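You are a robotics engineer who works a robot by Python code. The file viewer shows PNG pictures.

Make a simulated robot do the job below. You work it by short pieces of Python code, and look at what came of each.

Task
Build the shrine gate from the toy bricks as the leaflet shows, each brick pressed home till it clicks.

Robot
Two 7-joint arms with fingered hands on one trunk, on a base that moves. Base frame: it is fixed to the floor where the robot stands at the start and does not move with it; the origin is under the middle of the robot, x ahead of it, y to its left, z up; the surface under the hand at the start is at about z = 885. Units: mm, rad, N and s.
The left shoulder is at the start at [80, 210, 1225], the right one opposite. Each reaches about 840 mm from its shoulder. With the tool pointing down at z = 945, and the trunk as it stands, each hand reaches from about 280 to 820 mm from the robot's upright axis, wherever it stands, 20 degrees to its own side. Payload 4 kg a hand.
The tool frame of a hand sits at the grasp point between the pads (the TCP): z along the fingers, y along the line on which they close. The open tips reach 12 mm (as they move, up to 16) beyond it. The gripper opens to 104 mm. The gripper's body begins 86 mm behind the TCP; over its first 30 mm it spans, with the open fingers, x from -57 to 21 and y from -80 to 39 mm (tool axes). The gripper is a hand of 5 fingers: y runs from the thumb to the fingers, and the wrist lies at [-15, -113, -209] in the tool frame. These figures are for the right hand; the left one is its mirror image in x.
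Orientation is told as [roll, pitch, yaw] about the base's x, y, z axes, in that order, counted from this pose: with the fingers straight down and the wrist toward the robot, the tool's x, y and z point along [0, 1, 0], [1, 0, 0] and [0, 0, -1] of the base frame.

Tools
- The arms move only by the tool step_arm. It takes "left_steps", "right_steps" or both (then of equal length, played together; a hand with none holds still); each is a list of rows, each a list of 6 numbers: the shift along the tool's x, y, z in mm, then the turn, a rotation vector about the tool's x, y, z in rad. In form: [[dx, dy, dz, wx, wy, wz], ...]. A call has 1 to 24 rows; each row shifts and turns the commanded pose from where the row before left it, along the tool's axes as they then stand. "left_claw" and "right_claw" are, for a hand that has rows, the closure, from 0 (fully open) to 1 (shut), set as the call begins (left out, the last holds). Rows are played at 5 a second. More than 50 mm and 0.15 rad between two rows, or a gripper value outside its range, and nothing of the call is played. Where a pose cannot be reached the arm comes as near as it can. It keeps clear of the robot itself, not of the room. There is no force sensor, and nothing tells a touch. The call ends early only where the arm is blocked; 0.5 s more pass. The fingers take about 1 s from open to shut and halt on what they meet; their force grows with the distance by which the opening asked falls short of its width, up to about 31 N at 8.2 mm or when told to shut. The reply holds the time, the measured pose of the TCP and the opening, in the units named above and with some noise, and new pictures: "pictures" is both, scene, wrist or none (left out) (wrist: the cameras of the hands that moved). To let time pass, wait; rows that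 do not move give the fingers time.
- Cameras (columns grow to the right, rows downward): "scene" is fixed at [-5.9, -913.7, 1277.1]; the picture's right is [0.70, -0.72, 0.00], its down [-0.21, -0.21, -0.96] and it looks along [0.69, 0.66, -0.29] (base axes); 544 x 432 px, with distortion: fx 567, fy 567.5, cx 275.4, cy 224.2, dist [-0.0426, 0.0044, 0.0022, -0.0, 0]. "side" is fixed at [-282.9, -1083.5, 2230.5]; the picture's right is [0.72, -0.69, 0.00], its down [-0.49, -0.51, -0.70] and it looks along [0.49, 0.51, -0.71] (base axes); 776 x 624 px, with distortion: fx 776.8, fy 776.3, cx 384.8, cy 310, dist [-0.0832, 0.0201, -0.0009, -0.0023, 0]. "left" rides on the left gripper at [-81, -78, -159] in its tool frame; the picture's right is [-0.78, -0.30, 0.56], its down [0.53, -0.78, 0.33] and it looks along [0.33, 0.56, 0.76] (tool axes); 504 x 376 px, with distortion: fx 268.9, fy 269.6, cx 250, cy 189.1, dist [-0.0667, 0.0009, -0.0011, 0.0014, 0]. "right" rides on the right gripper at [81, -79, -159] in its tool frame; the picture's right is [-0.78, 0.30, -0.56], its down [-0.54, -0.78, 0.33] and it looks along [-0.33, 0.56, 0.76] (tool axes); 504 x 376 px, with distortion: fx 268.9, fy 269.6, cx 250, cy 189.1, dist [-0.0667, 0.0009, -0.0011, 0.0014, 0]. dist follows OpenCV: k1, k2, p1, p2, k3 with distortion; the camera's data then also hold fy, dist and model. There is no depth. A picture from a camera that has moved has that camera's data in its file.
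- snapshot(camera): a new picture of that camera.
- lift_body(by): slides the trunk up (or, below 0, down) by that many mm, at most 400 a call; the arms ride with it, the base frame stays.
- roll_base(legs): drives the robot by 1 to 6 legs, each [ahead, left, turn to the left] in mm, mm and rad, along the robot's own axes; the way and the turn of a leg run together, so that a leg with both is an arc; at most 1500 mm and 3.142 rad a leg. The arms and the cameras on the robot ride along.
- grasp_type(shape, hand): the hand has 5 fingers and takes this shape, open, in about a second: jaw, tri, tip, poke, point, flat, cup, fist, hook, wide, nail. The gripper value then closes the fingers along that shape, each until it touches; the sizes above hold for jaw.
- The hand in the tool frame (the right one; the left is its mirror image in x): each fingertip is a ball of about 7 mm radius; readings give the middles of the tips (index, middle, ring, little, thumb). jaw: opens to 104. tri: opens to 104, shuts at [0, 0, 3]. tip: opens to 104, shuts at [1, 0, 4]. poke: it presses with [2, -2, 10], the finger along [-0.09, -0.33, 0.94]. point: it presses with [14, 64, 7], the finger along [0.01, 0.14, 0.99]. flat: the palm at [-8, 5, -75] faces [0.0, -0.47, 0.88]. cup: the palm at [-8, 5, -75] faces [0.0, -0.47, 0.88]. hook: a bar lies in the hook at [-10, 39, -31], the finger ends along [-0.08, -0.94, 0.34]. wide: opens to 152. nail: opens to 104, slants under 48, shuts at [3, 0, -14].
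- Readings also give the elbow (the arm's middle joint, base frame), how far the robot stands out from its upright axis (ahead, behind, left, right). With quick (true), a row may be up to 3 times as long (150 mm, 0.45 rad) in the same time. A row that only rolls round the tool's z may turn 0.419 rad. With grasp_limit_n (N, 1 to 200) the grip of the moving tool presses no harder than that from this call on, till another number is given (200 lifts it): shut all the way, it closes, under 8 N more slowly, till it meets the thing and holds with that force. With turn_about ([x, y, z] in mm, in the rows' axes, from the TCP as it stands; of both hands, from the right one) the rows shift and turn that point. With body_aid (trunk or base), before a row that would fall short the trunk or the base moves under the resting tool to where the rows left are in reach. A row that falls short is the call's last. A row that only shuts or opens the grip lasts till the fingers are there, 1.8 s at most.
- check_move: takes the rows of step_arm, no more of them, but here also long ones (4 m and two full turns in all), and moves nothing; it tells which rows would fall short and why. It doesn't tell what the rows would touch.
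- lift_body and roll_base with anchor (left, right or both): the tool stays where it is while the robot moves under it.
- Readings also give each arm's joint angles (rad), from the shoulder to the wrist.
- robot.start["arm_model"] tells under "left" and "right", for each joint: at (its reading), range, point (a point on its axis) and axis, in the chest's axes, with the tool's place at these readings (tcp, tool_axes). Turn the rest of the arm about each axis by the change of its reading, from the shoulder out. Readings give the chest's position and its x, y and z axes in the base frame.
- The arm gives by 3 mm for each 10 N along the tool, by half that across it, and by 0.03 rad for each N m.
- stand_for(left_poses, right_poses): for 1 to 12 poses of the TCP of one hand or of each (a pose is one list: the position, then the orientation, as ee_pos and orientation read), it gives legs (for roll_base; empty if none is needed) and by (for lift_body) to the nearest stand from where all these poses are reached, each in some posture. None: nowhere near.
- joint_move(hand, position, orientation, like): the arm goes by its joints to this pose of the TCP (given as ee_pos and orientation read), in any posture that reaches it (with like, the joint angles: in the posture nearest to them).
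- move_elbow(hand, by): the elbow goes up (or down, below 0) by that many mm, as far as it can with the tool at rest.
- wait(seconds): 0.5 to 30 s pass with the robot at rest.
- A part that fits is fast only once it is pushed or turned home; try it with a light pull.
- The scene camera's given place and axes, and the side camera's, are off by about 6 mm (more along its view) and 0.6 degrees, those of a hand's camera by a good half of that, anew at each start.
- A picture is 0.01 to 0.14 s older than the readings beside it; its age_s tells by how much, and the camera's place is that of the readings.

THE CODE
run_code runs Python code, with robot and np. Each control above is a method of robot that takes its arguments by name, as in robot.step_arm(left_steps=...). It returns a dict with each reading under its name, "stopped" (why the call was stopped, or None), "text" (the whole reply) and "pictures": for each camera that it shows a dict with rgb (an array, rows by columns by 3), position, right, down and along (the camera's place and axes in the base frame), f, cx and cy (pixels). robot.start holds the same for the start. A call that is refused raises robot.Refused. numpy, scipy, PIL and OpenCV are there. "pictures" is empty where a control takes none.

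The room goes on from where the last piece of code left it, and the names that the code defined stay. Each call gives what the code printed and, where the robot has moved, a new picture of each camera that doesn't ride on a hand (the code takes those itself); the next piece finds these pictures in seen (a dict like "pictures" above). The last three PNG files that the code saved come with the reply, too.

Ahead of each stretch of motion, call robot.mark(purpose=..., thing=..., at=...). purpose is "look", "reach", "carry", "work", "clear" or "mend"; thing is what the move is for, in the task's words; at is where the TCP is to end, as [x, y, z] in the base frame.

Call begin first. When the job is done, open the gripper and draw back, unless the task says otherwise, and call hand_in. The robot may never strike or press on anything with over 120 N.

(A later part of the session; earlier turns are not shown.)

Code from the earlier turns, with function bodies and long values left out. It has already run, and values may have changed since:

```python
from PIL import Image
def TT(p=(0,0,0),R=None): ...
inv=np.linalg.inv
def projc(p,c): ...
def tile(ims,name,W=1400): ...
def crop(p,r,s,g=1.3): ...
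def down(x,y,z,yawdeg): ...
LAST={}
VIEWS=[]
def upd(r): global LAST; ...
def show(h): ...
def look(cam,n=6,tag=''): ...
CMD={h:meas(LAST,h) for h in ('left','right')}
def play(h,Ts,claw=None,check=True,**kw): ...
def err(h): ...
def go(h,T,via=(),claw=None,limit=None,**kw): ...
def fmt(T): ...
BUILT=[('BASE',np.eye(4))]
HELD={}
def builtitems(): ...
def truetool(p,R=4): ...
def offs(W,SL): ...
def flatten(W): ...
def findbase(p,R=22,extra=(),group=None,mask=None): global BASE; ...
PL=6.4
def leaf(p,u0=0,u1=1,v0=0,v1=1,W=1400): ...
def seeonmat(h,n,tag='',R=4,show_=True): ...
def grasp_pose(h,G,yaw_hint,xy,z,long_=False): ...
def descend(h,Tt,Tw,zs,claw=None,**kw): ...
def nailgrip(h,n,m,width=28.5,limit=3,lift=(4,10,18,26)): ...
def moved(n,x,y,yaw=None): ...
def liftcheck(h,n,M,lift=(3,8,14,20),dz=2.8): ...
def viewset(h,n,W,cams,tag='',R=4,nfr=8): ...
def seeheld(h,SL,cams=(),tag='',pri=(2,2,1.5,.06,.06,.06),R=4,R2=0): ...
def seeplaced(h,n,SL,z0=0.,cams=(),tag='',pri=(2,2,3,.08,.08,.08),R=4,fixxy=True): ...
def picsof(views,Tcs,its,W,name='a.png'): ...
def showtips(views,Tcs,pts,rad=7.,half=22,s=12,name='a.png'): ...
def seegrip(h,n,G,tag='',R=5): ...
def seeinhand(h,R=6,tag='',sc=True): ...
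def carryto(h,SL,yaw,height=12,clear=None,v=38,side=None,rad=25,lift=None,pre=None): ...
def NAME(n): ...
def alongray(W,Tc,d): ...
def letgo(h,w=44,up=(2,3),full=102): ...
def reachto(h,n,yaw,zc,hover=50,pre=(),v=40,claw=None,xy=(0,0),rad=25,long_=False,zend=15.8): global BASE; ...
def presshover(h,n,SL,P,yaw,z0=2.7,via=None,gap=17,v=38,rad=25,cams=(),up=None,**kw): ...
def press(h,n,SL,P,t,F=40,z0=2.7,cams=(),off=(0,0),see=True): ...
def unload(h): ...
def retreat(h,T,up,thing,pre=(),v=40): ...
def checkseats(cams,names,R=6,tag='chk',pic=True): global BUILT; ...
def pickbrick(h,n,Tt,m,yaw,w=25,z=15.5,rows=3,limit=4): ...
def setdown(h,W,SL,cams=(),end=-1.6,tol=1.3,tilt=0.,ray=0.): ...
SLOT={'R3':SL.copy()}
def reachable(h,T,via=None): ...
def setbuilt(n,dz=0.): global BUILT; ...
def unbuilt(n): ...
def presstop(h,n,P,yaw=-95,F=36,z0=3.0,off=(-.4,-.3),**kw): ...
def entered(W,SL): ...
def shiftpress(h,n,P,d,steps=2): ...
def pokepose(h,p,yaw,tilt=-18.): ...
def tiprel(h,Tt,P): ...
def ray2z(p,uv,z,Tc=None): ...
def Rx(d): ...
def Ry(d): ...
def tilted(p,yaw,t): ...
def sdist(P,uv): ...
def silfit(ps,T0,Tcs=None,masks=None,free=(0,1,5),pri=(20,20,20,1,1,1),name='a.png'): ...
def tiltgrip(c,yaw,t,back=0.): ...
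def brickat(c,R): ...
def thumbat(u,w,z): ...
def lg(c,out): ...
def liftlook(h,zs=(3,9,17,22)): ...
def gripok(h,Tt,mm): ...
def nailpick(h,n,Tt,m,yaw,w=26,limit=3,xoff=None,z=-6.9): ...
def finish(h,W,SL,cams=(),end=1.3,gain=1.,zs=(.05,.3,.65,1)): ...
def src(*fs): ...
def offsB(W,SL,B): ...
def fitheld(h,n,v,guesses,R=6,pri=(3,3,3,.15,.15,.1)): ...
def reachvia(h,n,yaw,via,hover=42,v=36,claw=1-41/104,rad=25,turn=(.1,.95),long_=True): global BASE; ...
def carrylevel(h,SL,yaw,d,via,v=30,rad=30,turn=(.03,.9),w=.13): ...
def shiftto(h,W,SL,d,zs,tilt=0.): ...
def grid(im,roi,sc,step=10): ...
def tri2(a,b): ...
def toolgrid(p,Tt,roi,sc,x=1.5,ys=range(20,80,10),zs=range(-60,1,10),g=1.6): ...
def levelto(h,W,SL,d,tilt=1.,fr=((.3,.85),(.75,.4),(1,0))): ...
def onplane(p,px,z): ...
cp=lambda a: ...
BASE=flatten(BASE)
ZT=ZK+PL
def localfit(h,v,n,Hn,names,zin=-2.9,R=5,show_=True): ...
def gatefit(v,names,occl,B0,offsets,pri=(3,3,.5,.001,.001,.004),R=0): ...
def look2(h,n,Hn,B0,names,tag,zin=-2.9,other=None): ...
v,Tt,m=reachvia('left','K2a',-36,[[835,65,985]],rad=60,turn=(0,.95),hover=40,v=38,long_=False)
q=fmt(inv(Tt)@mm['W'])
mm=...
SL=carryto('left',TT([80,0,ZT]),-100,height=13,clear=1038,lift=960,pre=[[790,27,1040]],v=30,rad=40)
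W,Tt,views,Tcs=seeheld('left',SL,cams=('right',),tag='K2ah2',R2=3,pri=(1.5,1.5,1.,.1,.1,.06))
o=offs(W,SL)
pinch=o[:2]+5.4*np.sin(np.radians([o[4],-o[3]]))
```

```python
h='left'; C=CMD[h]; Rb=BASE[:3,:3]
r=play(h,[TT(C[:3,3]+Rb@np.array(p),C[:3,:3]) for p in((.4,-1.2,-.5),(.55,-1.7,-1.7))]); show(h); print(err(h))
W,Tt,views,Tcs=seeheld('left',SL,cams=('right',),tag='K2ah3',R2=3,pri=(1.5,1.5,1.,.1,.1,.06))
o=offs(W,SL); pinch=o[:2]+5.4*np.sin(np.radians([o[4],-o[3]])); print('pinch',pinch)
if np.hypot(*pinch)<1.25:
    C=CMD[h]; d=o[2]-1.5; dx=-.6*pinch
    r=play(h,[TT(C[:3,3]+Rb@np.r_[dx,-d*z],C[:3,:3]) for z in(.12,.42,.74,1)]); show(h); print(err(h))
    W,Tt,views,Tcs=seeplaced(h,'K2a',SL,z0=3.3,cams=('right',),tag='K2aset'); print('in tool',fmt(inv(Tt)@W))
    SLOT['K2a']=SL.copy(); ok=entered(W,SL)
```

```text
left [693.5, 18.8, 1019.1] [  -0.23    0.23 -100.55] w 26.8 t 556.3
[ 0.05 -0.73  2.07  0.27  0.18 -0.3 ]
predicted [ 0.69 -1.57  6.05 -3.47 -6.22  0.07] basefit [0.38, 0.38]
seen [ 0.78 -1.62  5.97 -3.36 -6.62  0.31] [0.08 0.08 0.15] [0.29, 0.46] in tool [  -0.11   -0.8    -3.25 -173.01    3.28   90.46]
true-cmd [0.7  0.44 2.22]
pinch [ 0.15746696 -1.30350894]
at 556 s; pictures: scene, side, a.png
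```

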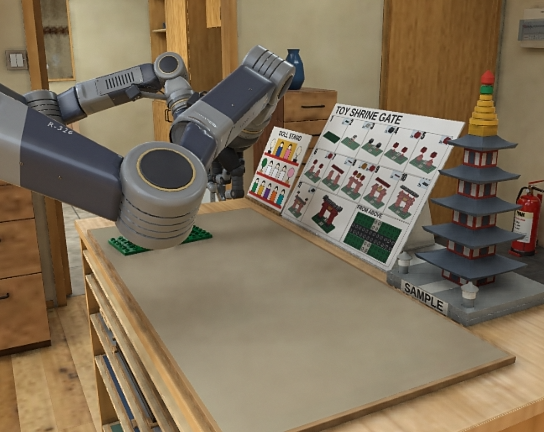

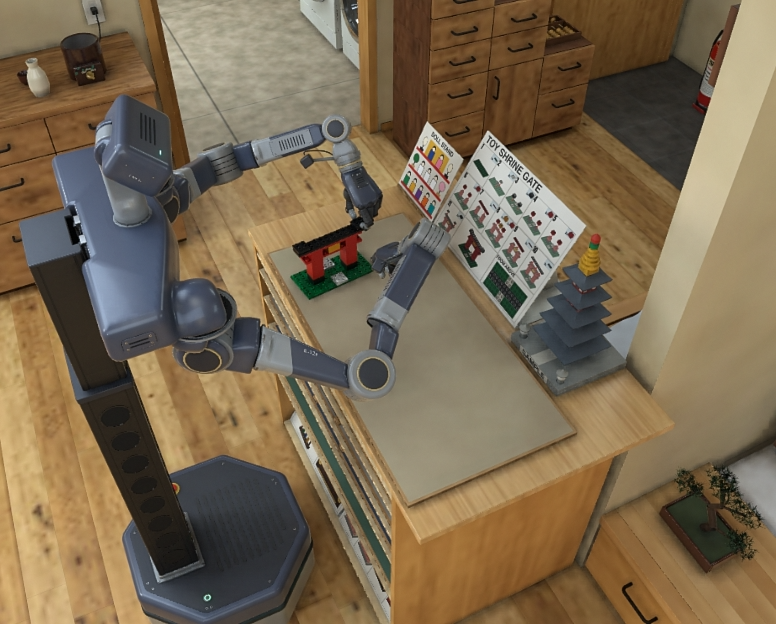

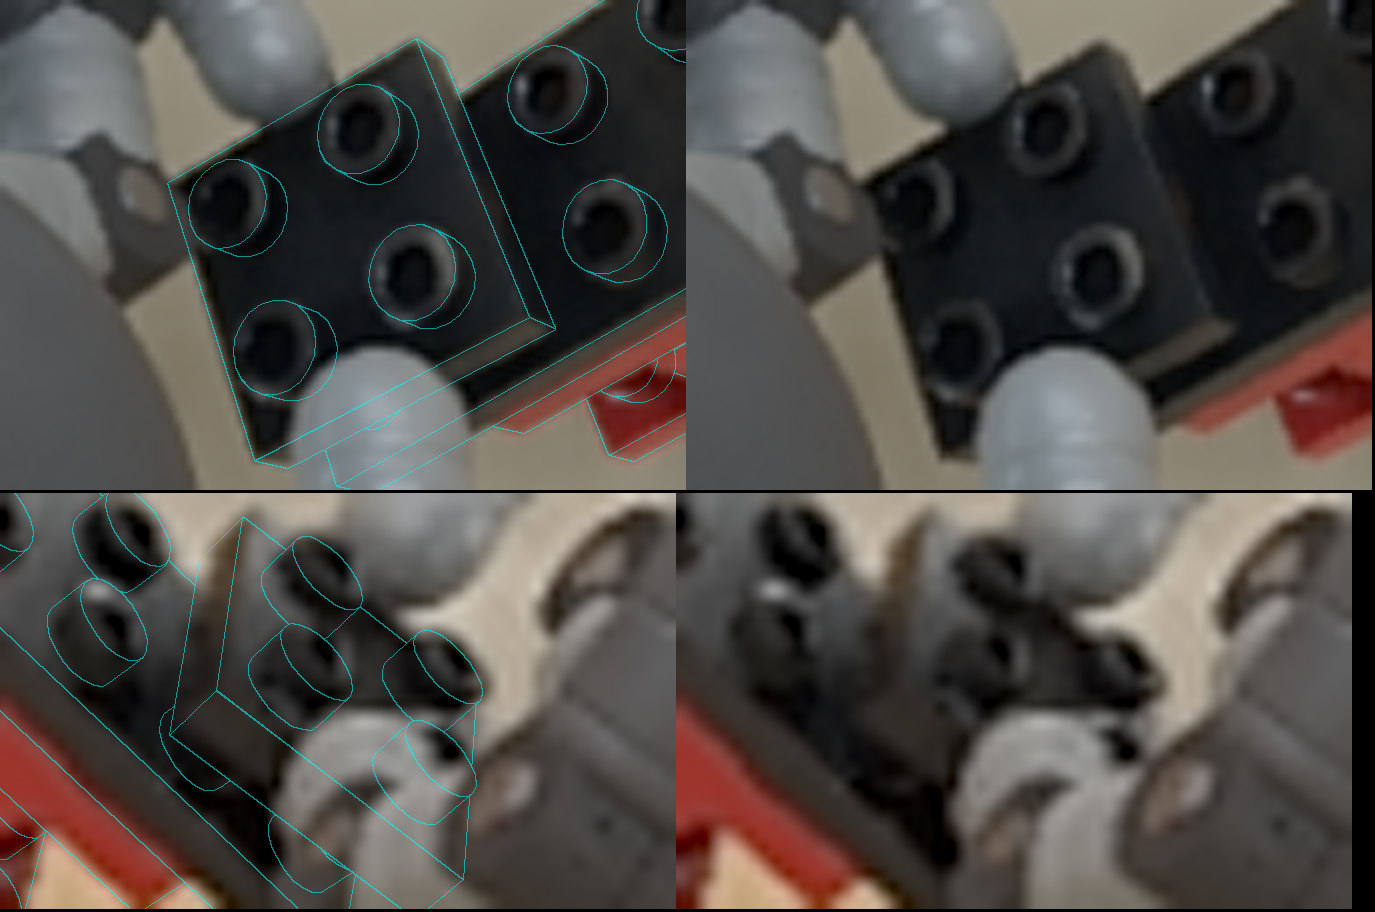

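```python
C=CMD[h]; d=o[2]-1.5
r=play(h,[TT(C[:3,3]+Rb@np.r_[-.1,.75,-d*z],C[:3,:3]) for z in(.1,.42,.74,1)]); show(h); print(err(h))
W,Tt,views,Tcs=seeplaced(h,'K2a',SL,z0=3.3,cams=('right',),tag='K2aset'); print('in tool',fmt(inv(Tt)@W))
SLOT['K2a']=SL.copy(); ok=entered(W,SL)
```

```text
left [694.5, 20.7, 1015.0] [  -0.11    0.23 -100.55] w 27.3 t 557.3
[ 1.01  0.41  2.44  0.25  0.07 -0.3 ]
seen [-0.67 -0.58  3.84 -1.93 -0.94 -0.48] [0.07 0.07 0.11] [0.28, 0.37] basefit [0.4, 0.38]
   left [ 3.06  0.56 -0.5 ] 0.1 [0.51]
   right [ 3.82 -0.27 -0.5 ] 0.15 [0.33]
true-cmd [0.08 0.5  3.56]
in tool [  -0.84   -1.16   -4.25 -178.78    2.02   90.84]
entered
at 557 s; pictures: scene, side, a.png
```

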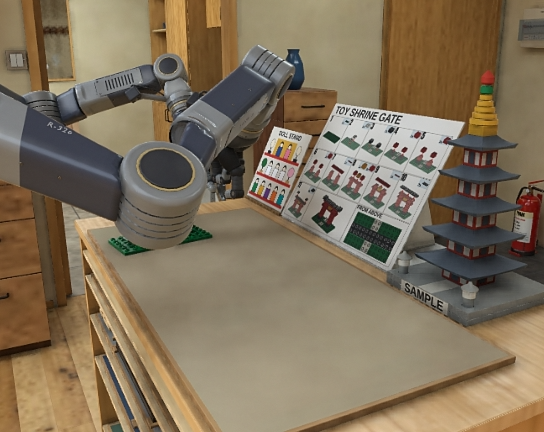

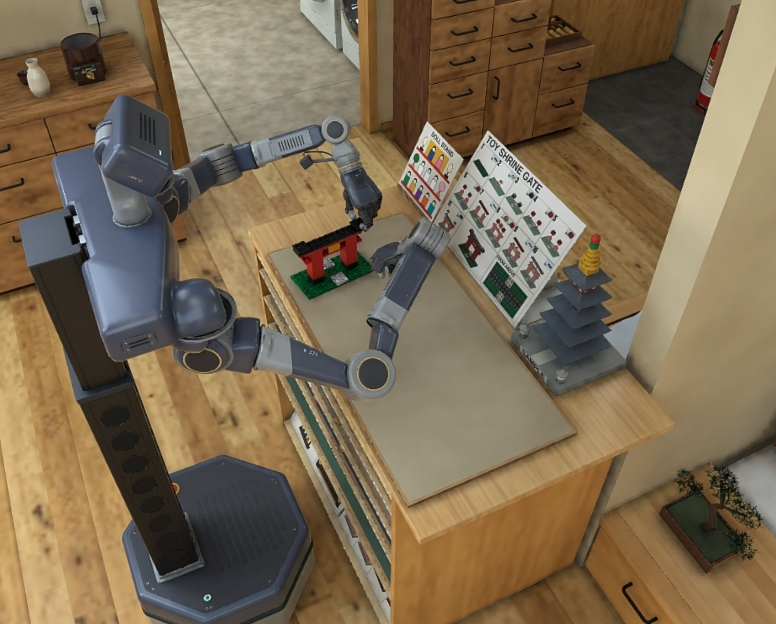

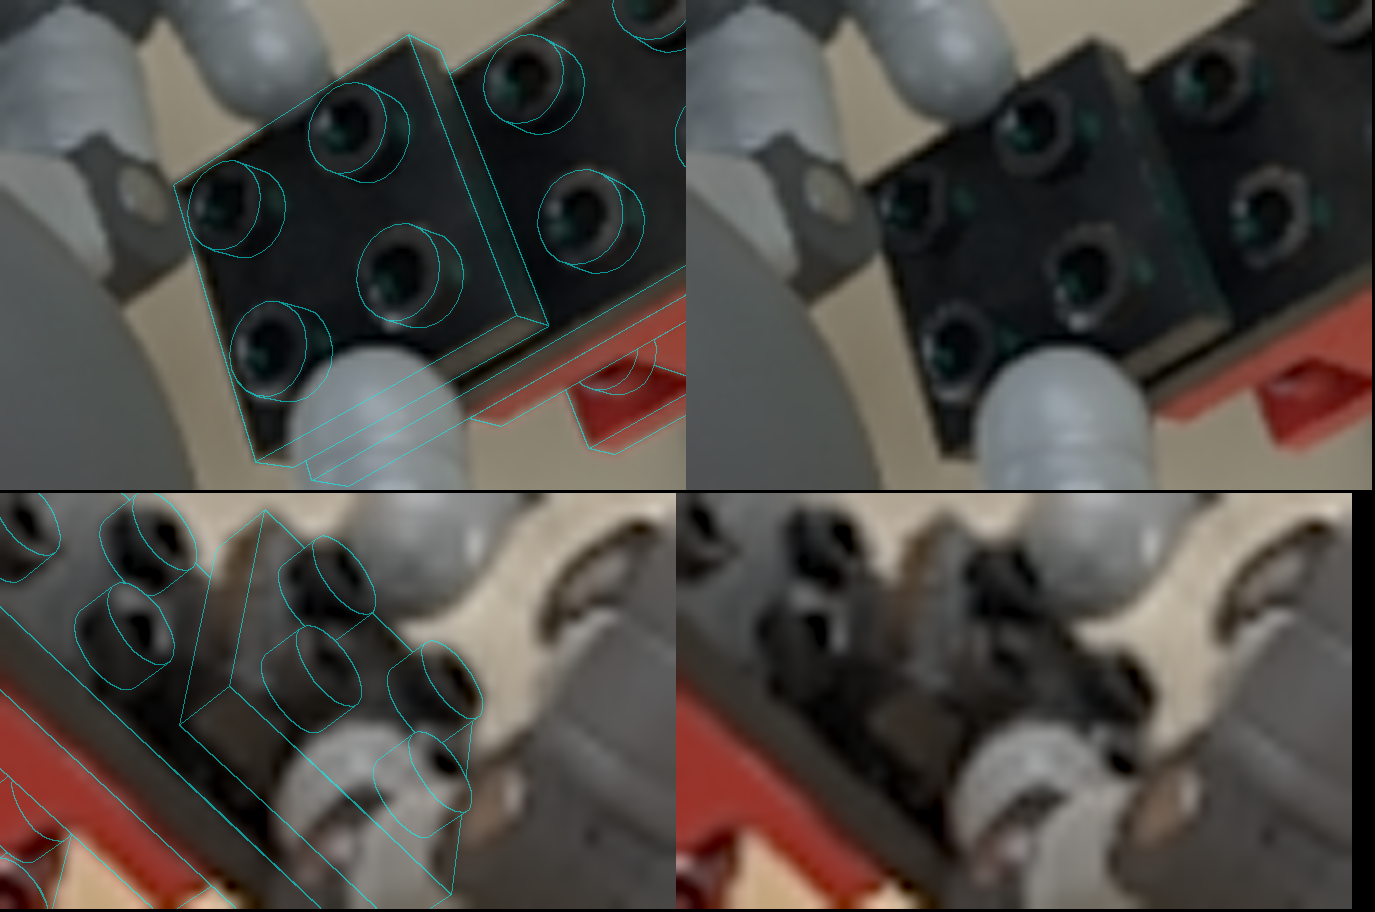

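```python
letgo('left',w=40,up=(1.5,2,2),full=104); setbuilt('K2a',3.4)
C=CMD['left']
T=pokepose('left',(BASE@[80,0,ZT+PL+46,1])[:3],-100,tilt=-12)
r=go('left',T,via=[[C[0,3],C[1,3],1052]],v=22,rad=15,turn=(.3,1))
robot.mark(purpose='reach',thing=NAME('K2a'),at=[float(x) for x in (BASE@[80,0,ZT+PL+6,1])[:3]])
upd(robot.grasp_type(shape='poke',hand='left')); show('left')
findbase(look('right'),R=8)
unbuilt('K2a')
P=[80,0,ZT+PL]
W,Tt,t,views,Tcs=presshover('left','K2a',SLOT['K2a'],P,-100,z0=3.3,via=[],v=16,cams=('right',),claw=1.,limit=4)
```

```text
left [694.4, 20.8, 1015.2] [  -0.23    0.23 -100.55] w 40.0 t 558.3
left [696.2, 23.9, 1073.9] [ -0.34 -12.15 -99.98] w 40.6 t 559.6
  meas-cmd [ 0.42  0.81  2.09 -0.09  0.36 -0.05]
left [696.2, 24.2, 1074.1] [ -0.34 -12.09 -99.98] w 0.0 t 561.2
BASE [615.26  37.37 893.99  -0.27  -0.06 -10.82] 0.39
left [698.2, 23.6, 1046.7] [  -0.23  -17.99 -100.15] w 0.0 t 562.0
  meas-cmd [ 0.58  0.38  2.2   0.05  0.21 -0.22]
[-2.0, -0.5, 3.1] [492.7, 327.3, 1109.2]
seen [ 0.11 -0.69  3.62 -2.13 -4.9   1.02] [0.1  0.07 0.08] [0.4, 0.41] basefit [0.41, 0.38]
   left [ 4.2  -0.94 -4.42] 0.09 [0.48]
   right [ 3.85 -1.78 -1.83] 0.14 [0.39]
true-cmd [-0.42 -0.34  2.1 ]
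tip rel [ 1.3  -0.08 20.91]
at 562 s; pictures: scene, side, a.png
```

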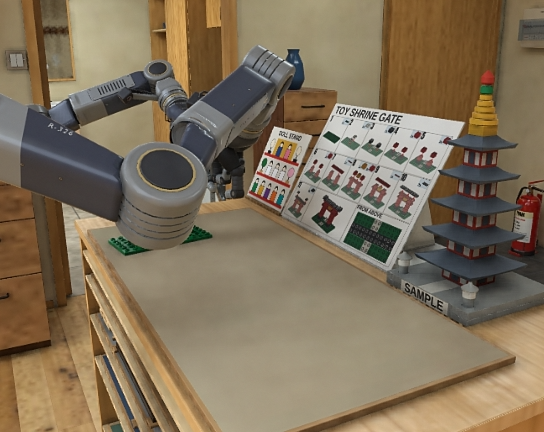

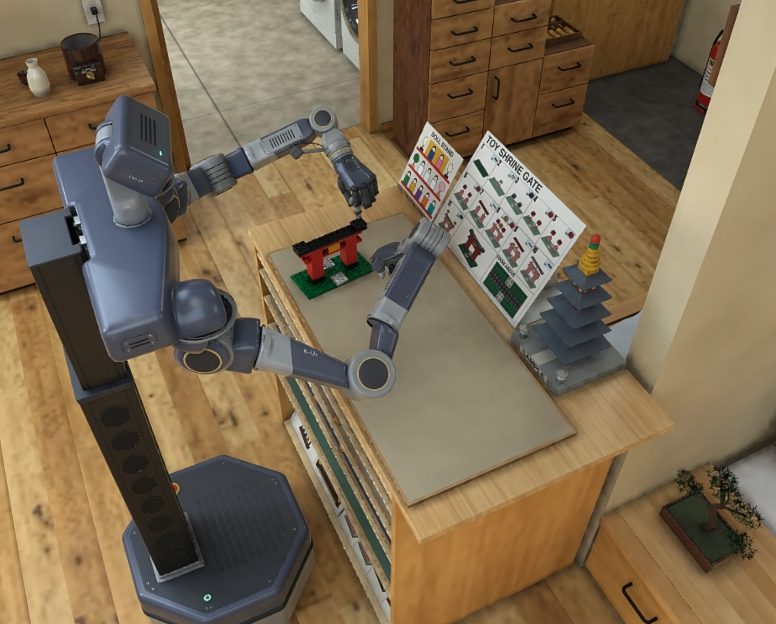

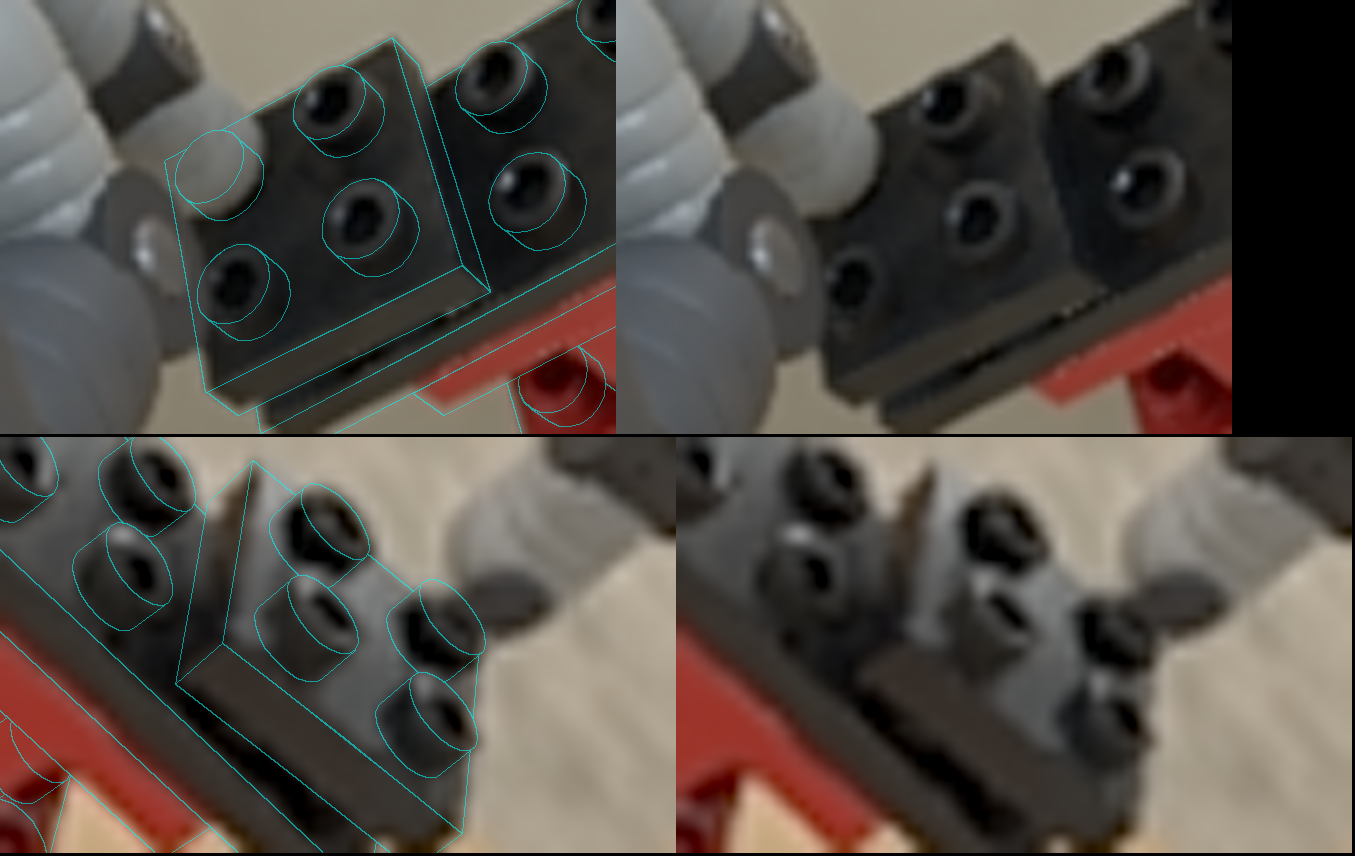

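```python
W,Tt,t,views,Tcs=press('left','K2a',SLOT['K2a'],P,t,F=32,z0=3.7,off=(0,1.2),cams=('right',))
```

```text
left [696.8, 23.6, 1032.0] [   0.29  -18.85 -100.1 ] w 0.0 t 563.8
  meas-cmd [ 0.46  0.27 13.93 -0.88 -0.12 -0.01]
seen [ 0.31 -0.38  0.07  0.82 -1.59  0.01] [0.1  0.08 0.09] [0.53, 0.29] basefit [0.41, 0.38]
   left [ 0.51  0.68 -1.89] 0.1 [0.52]
   right [-0.03  0.09 -0.39] 0.13 [0.32]
true-cmd [-0.33  0.91 13.51]
tip rel [-0.1   0.99  5.89]
at 564 s; pictures: scene, side, a.png
```

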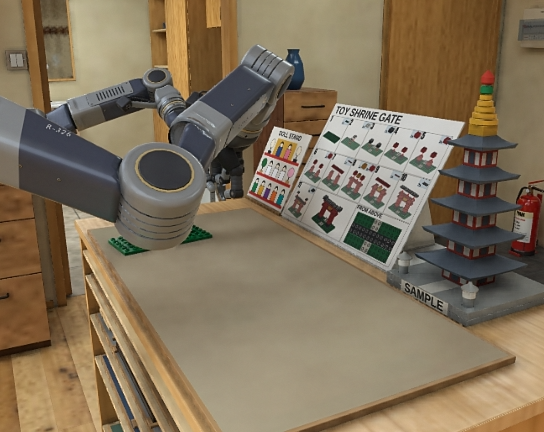

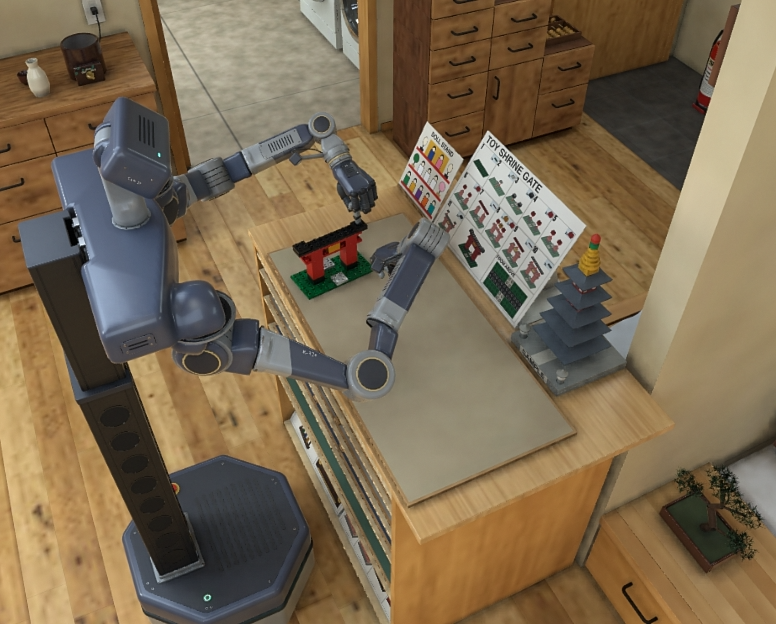

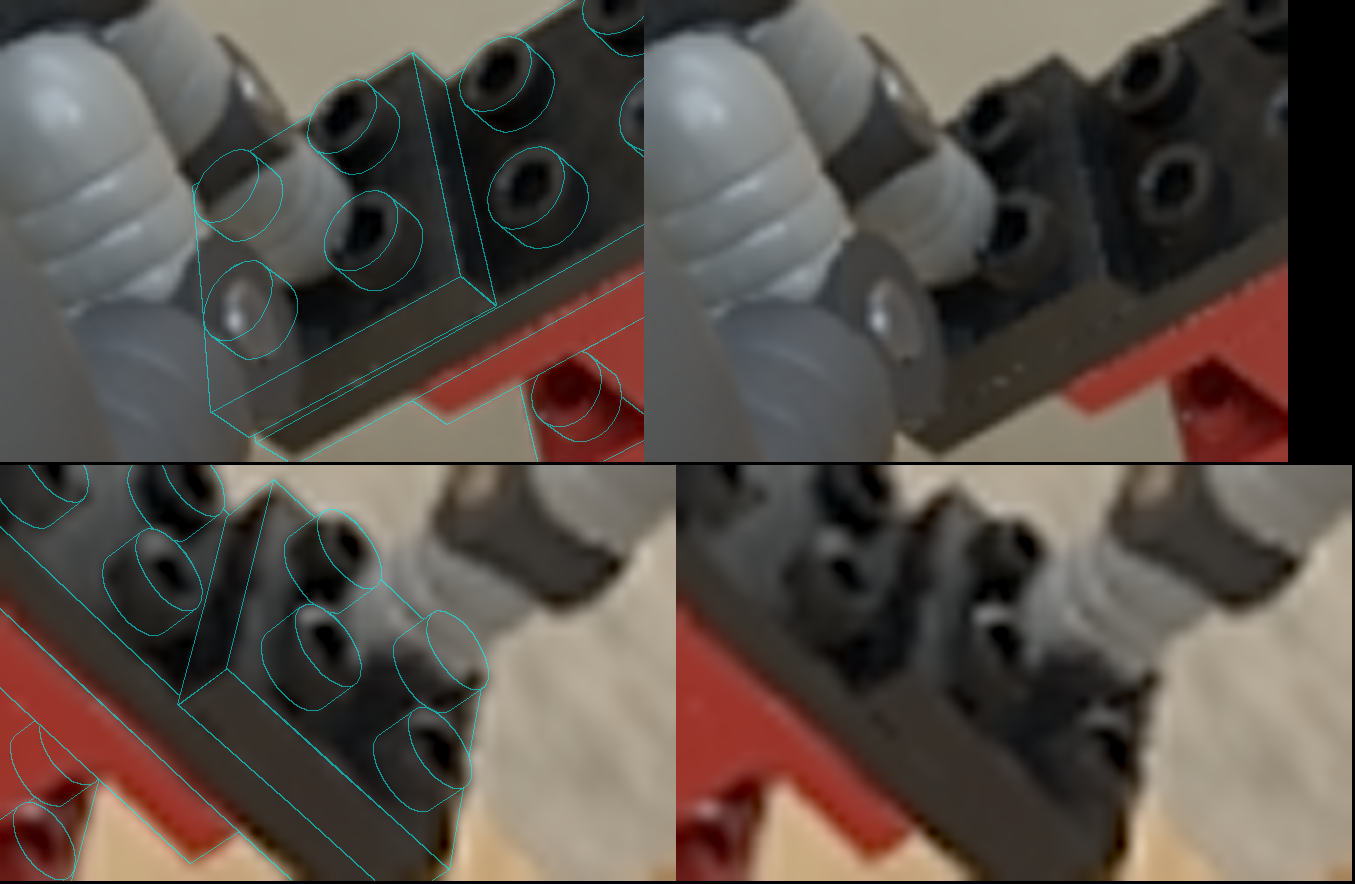

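```python
setbuilt('K2a'); play('left',unload('left'),check=False)
unbuilt('K2b'); P=[-80,0,ZT+PL]
W,Tt,t,views,Tcs=presshover('left','K2b',SLOT['K2b'],P,-100,z0=3.2,up=1052,v=34,rad=20,cams=('right',))
o=offs(W,SLOT['K2b'])
if np.hypot(*t[:2])<4.5 and 13<t[2]<28 and np.hypot(o[0],o[1])<1.5 and o[2]<4.3:
    W,Tt,t,views,Tcs=press('left','K2b',SLOT['K2b'],P,t,F=32,z0=3.2,off=(0.6,1.0),cams=('right',))
```

```text
left [539.9, 53.0, 1048.6] [  -0.06  -17.99 -100.15] w 0.0 t 567.1
  meas-cmd [-0.57 -0.25  4.2   0.02  0.05 -0.17]
[-3.0, -0.1, 2.2] [389.8, 388.3, 1048.7]
seen [ 0.11 -0.38  3.04 -0.25 -1.25  0.53] [0.06 0.05 0.05] [0.26, 0.35] basefit [0.41, 0.38]
   left [ 3.46 -0.37 -1.58] 0.07 [0.27]
   right [ 2.84 -0.23 -1.01] 0.08 [0.35]
true-cmd [-0.81  0.04  2.69]
tip rel [ 0.86  0.2  21.39]
left [538.7, 52.7, 1031.3] [   0.    -18.91 -100.1 ] w 0.0 t 569.0
  meas-cmd [-1.42 -0.   13.82 -0.89  0.16 -0.1 ]
seen [-0.1  -0.12 -0.52  1.26  0.25  0.72] [0.09 0.08 0.08] [0.33, 0.36] basefit [0.41, 0.38]
   left [-0.17  0.92 -0.49] 0.1 [0.34]
   right [-0.61  0.36 -0.27] 0.11 [0.37]
true-cmd [-0.81  1.21 13.29]
tip rel [0.4 0.7 5.1]
at 569 s; pictures: scene, side, a.png
```

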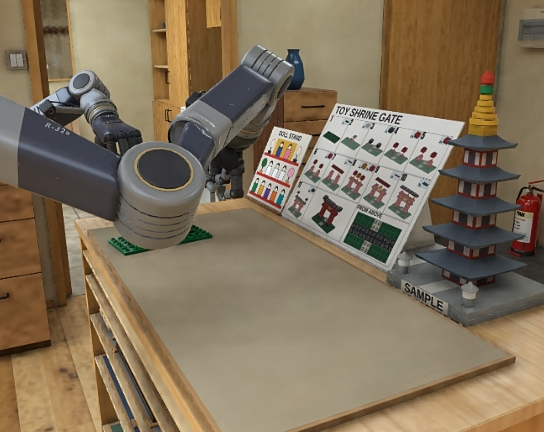

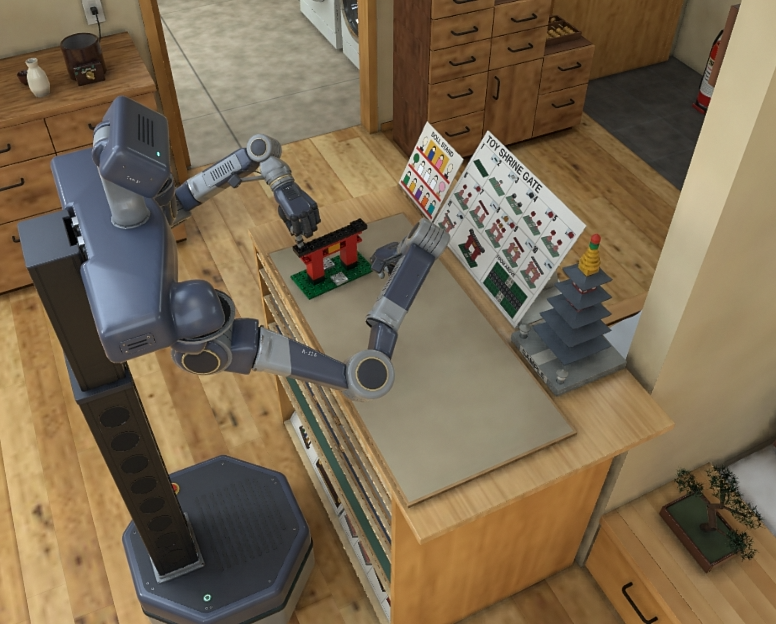

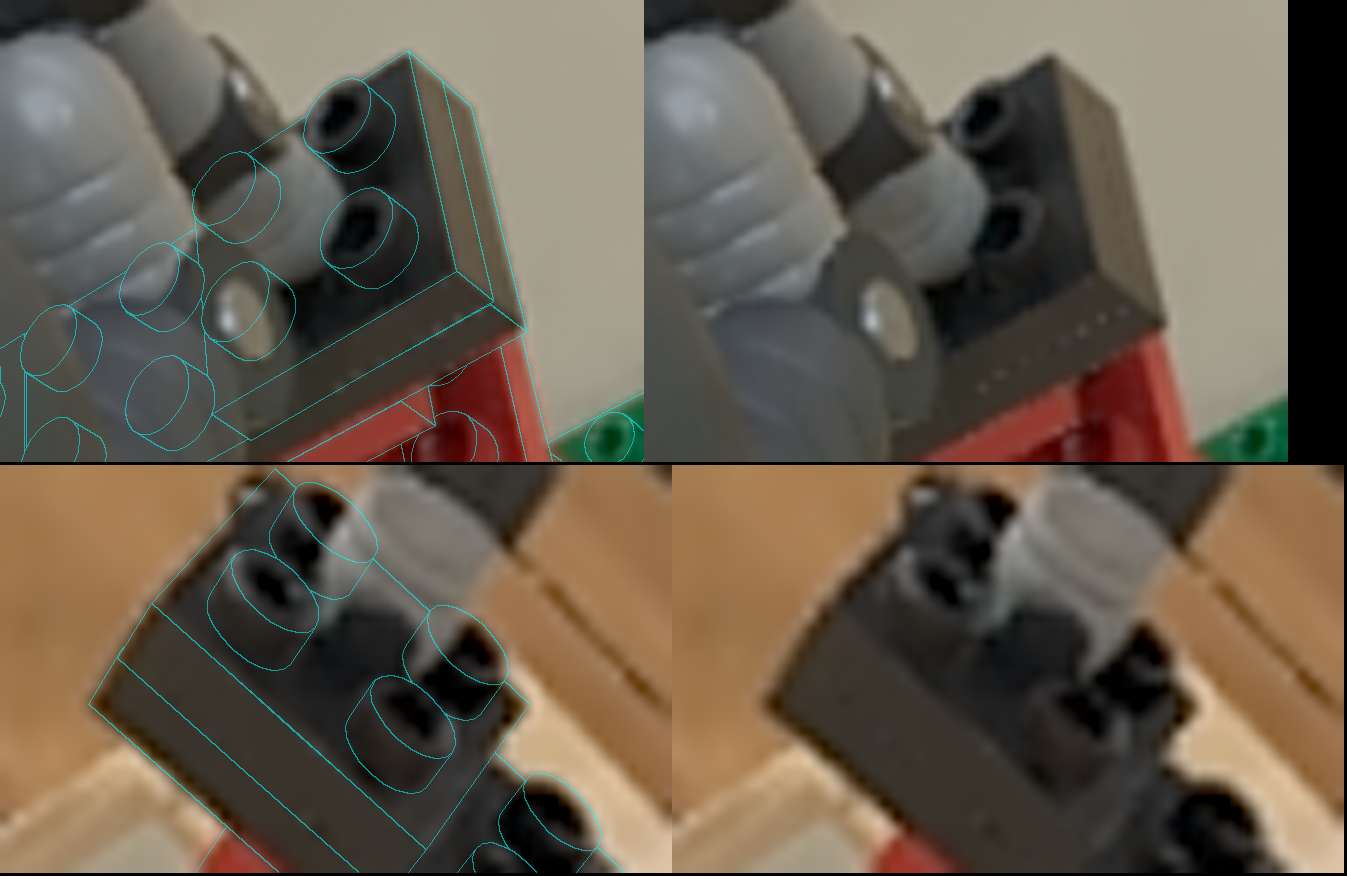

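```python
setbuilt('K2b')
WAITL=down(630,250,1062,-99)
r=retreat('left',WAITL,1060,NAME('K2b'),v=36)
names=[n for n,_ in BUILT if n!='BASE']; print(names)
vs=checkseats(['left','right'],['K2a','K2b','K4a','K4b','K4c','Y','G1','G2','B1','B2'],R=8,pic=False)
ims=[]
for p in vs:
    Tt_,Tc,mb=truetool(p)
    Pp=np.array([projc(p,(inv(Tc)@BASE@[x,y,z,1])[:3]) for x in(-100,100) for y,z in((-50,0),(50,0),(-18,134),(18,134))])
    roi=[max(0,int(Pp[:,0].min())),max(0,int(Pp[:,1].min())),min(504,int(Pp[:,0].max())),min(376,int(Pp[:,1].max()))]
    p2=look(p['cam'],24)
    Image.fromarray(crop(p2,roi,6,g=1.7)).save('a.png' if p['cam']=='left' else 'b.png')
```

```text
left [630.9, 249.5, 1064.2] [ -0.23  -0.52 -99.18] w 0.0 t 572.8
[395.7, 445.7, 1157.1]
['G1', 'G2', 'B1', 'B2', 'R1', 'R3', 'R5', 'R2', 'R6', 'R4', 'L2', 'R8', 'Y', 'R7', 'L1', 'K4a', 'K4b', 'K4c', 'K2a', 'K2b']
BASE [613.64  38.12 895.54   0.09  -0.08 -10.57] 0.31
   left K2a [-0.14  0.39  0.49] 0.24 [0.2]
   left K2b [-0.07  0.18 -0.2 ] 0.05 [0.17]
   left K4a [-0.14  0.91  0.21] 0.07 [0.26]
   left K4b [-0.05  1.   -0.13] 0.04 [0.22]
   left K4c [-0.01  0.9   0.11] 0.05 [0.19]
   left Y [ 0.12 -0.74  0.2 ] 0.2 [0.25]
   left G1 [-0.09 -0.29 -0.17] 0.17 [0.31]
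   left G2 [-0.09  0.12 -0.05] 0.26 [0.43]
   left B1 [-0.38 -0.09 -0.04] 0.46 [0.32]
   left B2 [-0.83  0.07 -0.21] 0.63 [0.32]
   right K2a [0.06 0.39 0.09] 0.09 [0.29]
   right K2b [-0.36  0.82 -0.64] 0.07 [0.35]
   right K4a [-0.   -0.43  0.03] 0.06 [0.32]
   right K4b [-0.16 -0.64  0.1 ] 0.06 [0.38]
   right K4c [-0.09 -0.3  -0.05] 0.06 [0.33]
   right Y [ 0.22  0.91 -0.09] 0.27 [0.3]
   right G1 [ 0.06 -0.38 -0.56] 0.17 [0.39]
   right G2 [-0.05  0.18 -0.7 ] 0.17 [0.38]
   right B1 [-0.13 -0.23 -0.03] 0.55 [0.33]
   right B2 [-0.07 -0.14  0.03] 0.74 [0.39]
at 573 s; pictures: scene, side, a.png, b.png
```

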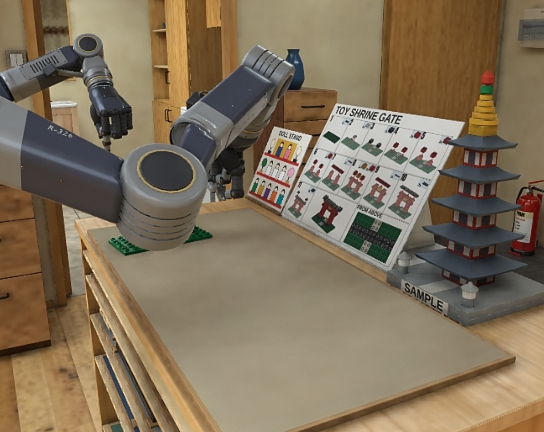

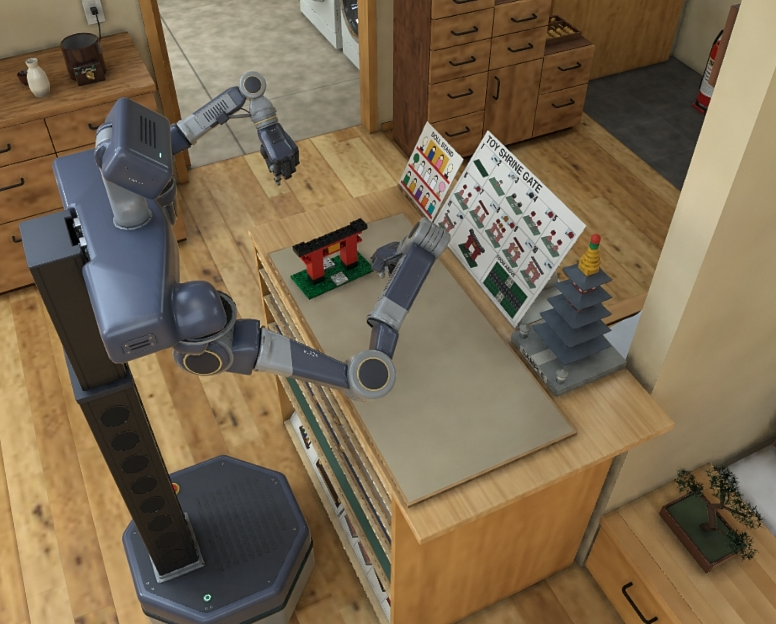

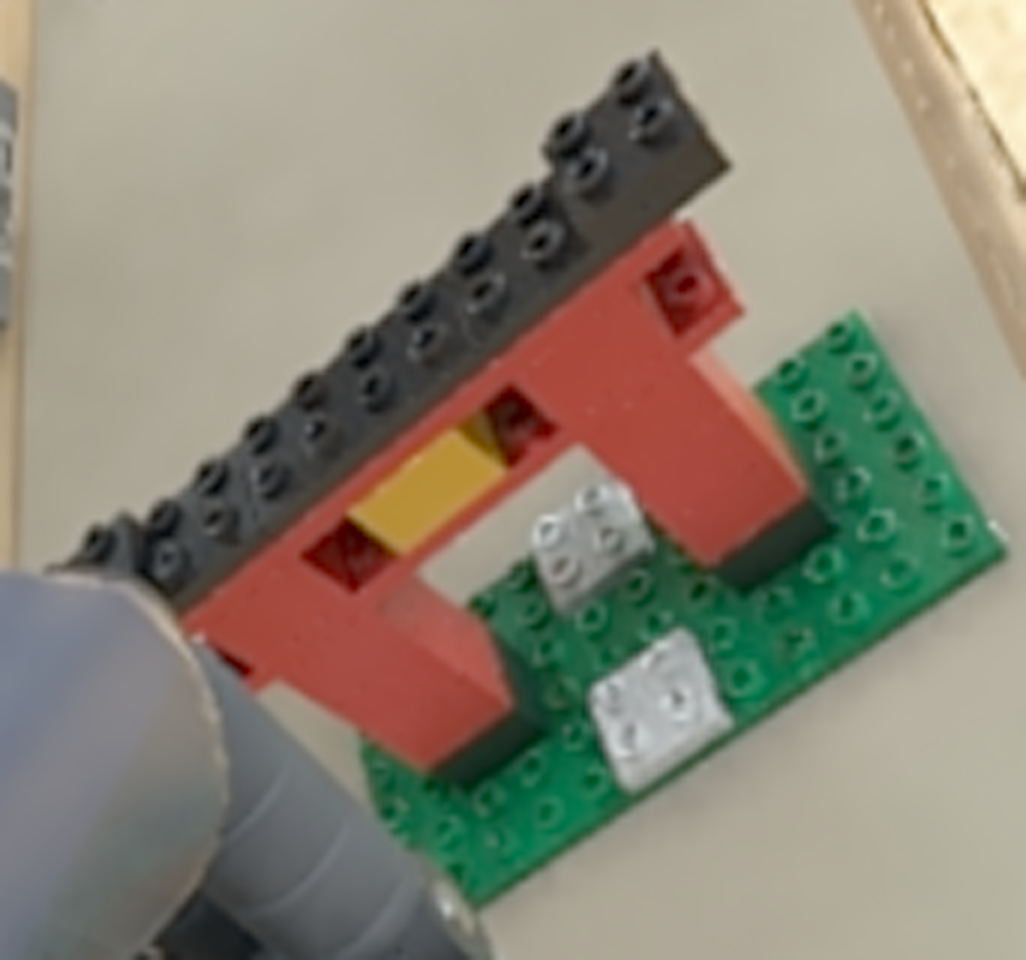

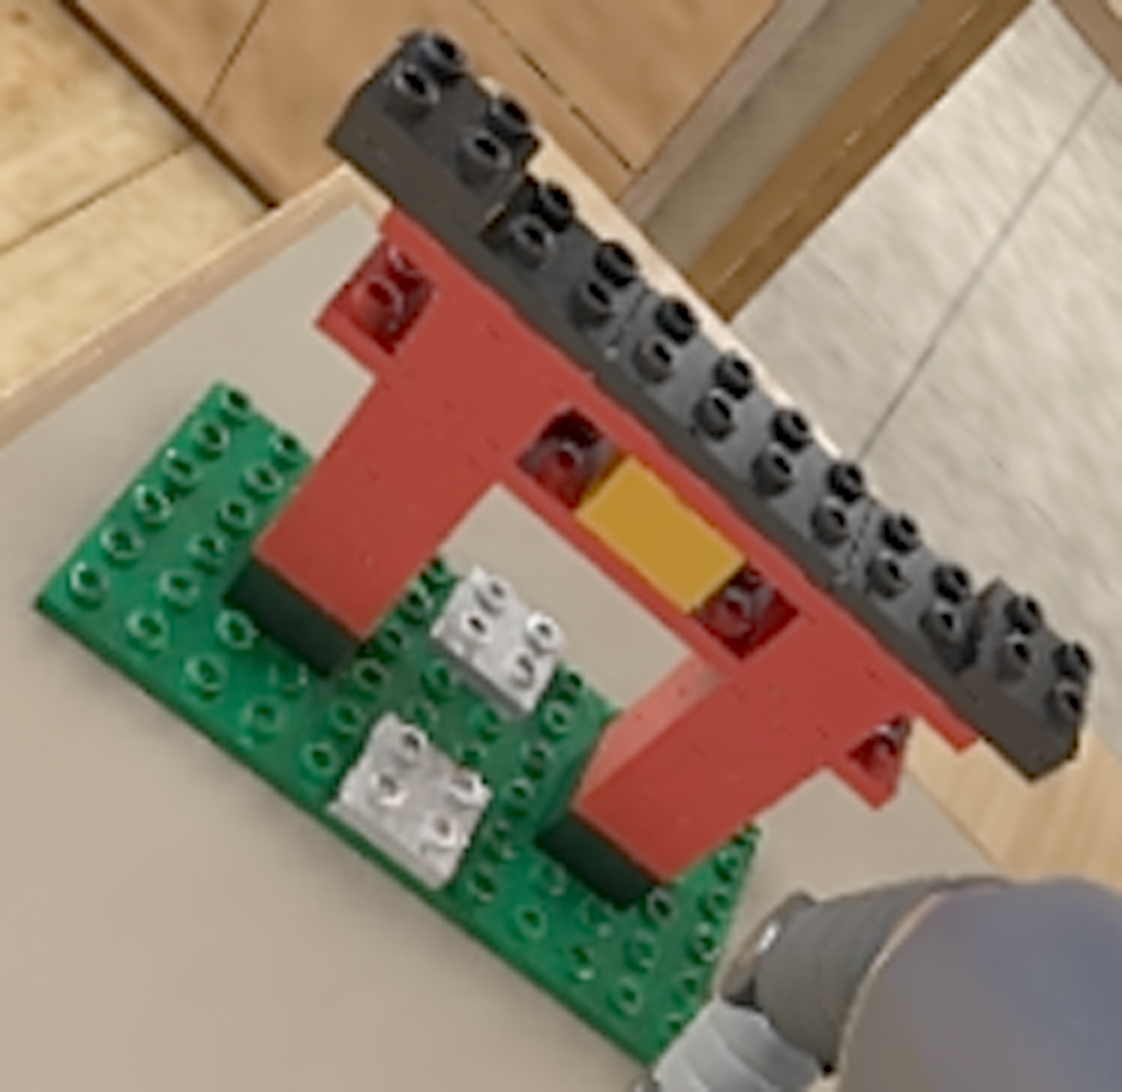

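```python
robot.mark(purpose='clear',thing='shrine gate',at=[400.,-230.,1060.])
r=go('right',down(400,-230,1060,45),v=40,claw=0.,turn=(0,1))
robot.mark(purpose='clear',thing='shrine gate',at=[630.,250.,1062.])
upd(robot.grasp_type(shape='jaw',hand='left')); show('left')
s=look('scene',20); d=look('side',12); vr=look('right',12)
a=[p for p in VIEWS if p['tag']=='preK2a'][-1]; b=[p for p in VIEWS if p['tag']=='preR8'][-1]
rot=lambda im,ang:np.array(Image.fromarray(im).rotate(ang,expand=True,resample=Image.BICUBIC))
tile([rot(crop(a,[170,0,380,180],4,g=1.),-48),rot(crop(b,[375,60,504,215],5,g=1.),78)],'a.png')
tile([crop(s,[90,160,230,270],7),crop(d,[280,205,390,310],7),crop(vr,[0,0,504,376],2)],'b.png')
```

```text
right [398.3, -229.1, 1060.4] [-0.4  -0.34 45.09] w 102.2 t 574.6
  meas-cmd [-1.7   0.9   0.4  -0.04 -0.53  0.09]
left [631.6, 249.7, 1063.0] [ -0.23  -0.4  -99.18] w 95.2 t 575.5
at 576 s; pictures: scene, side, a.png
```

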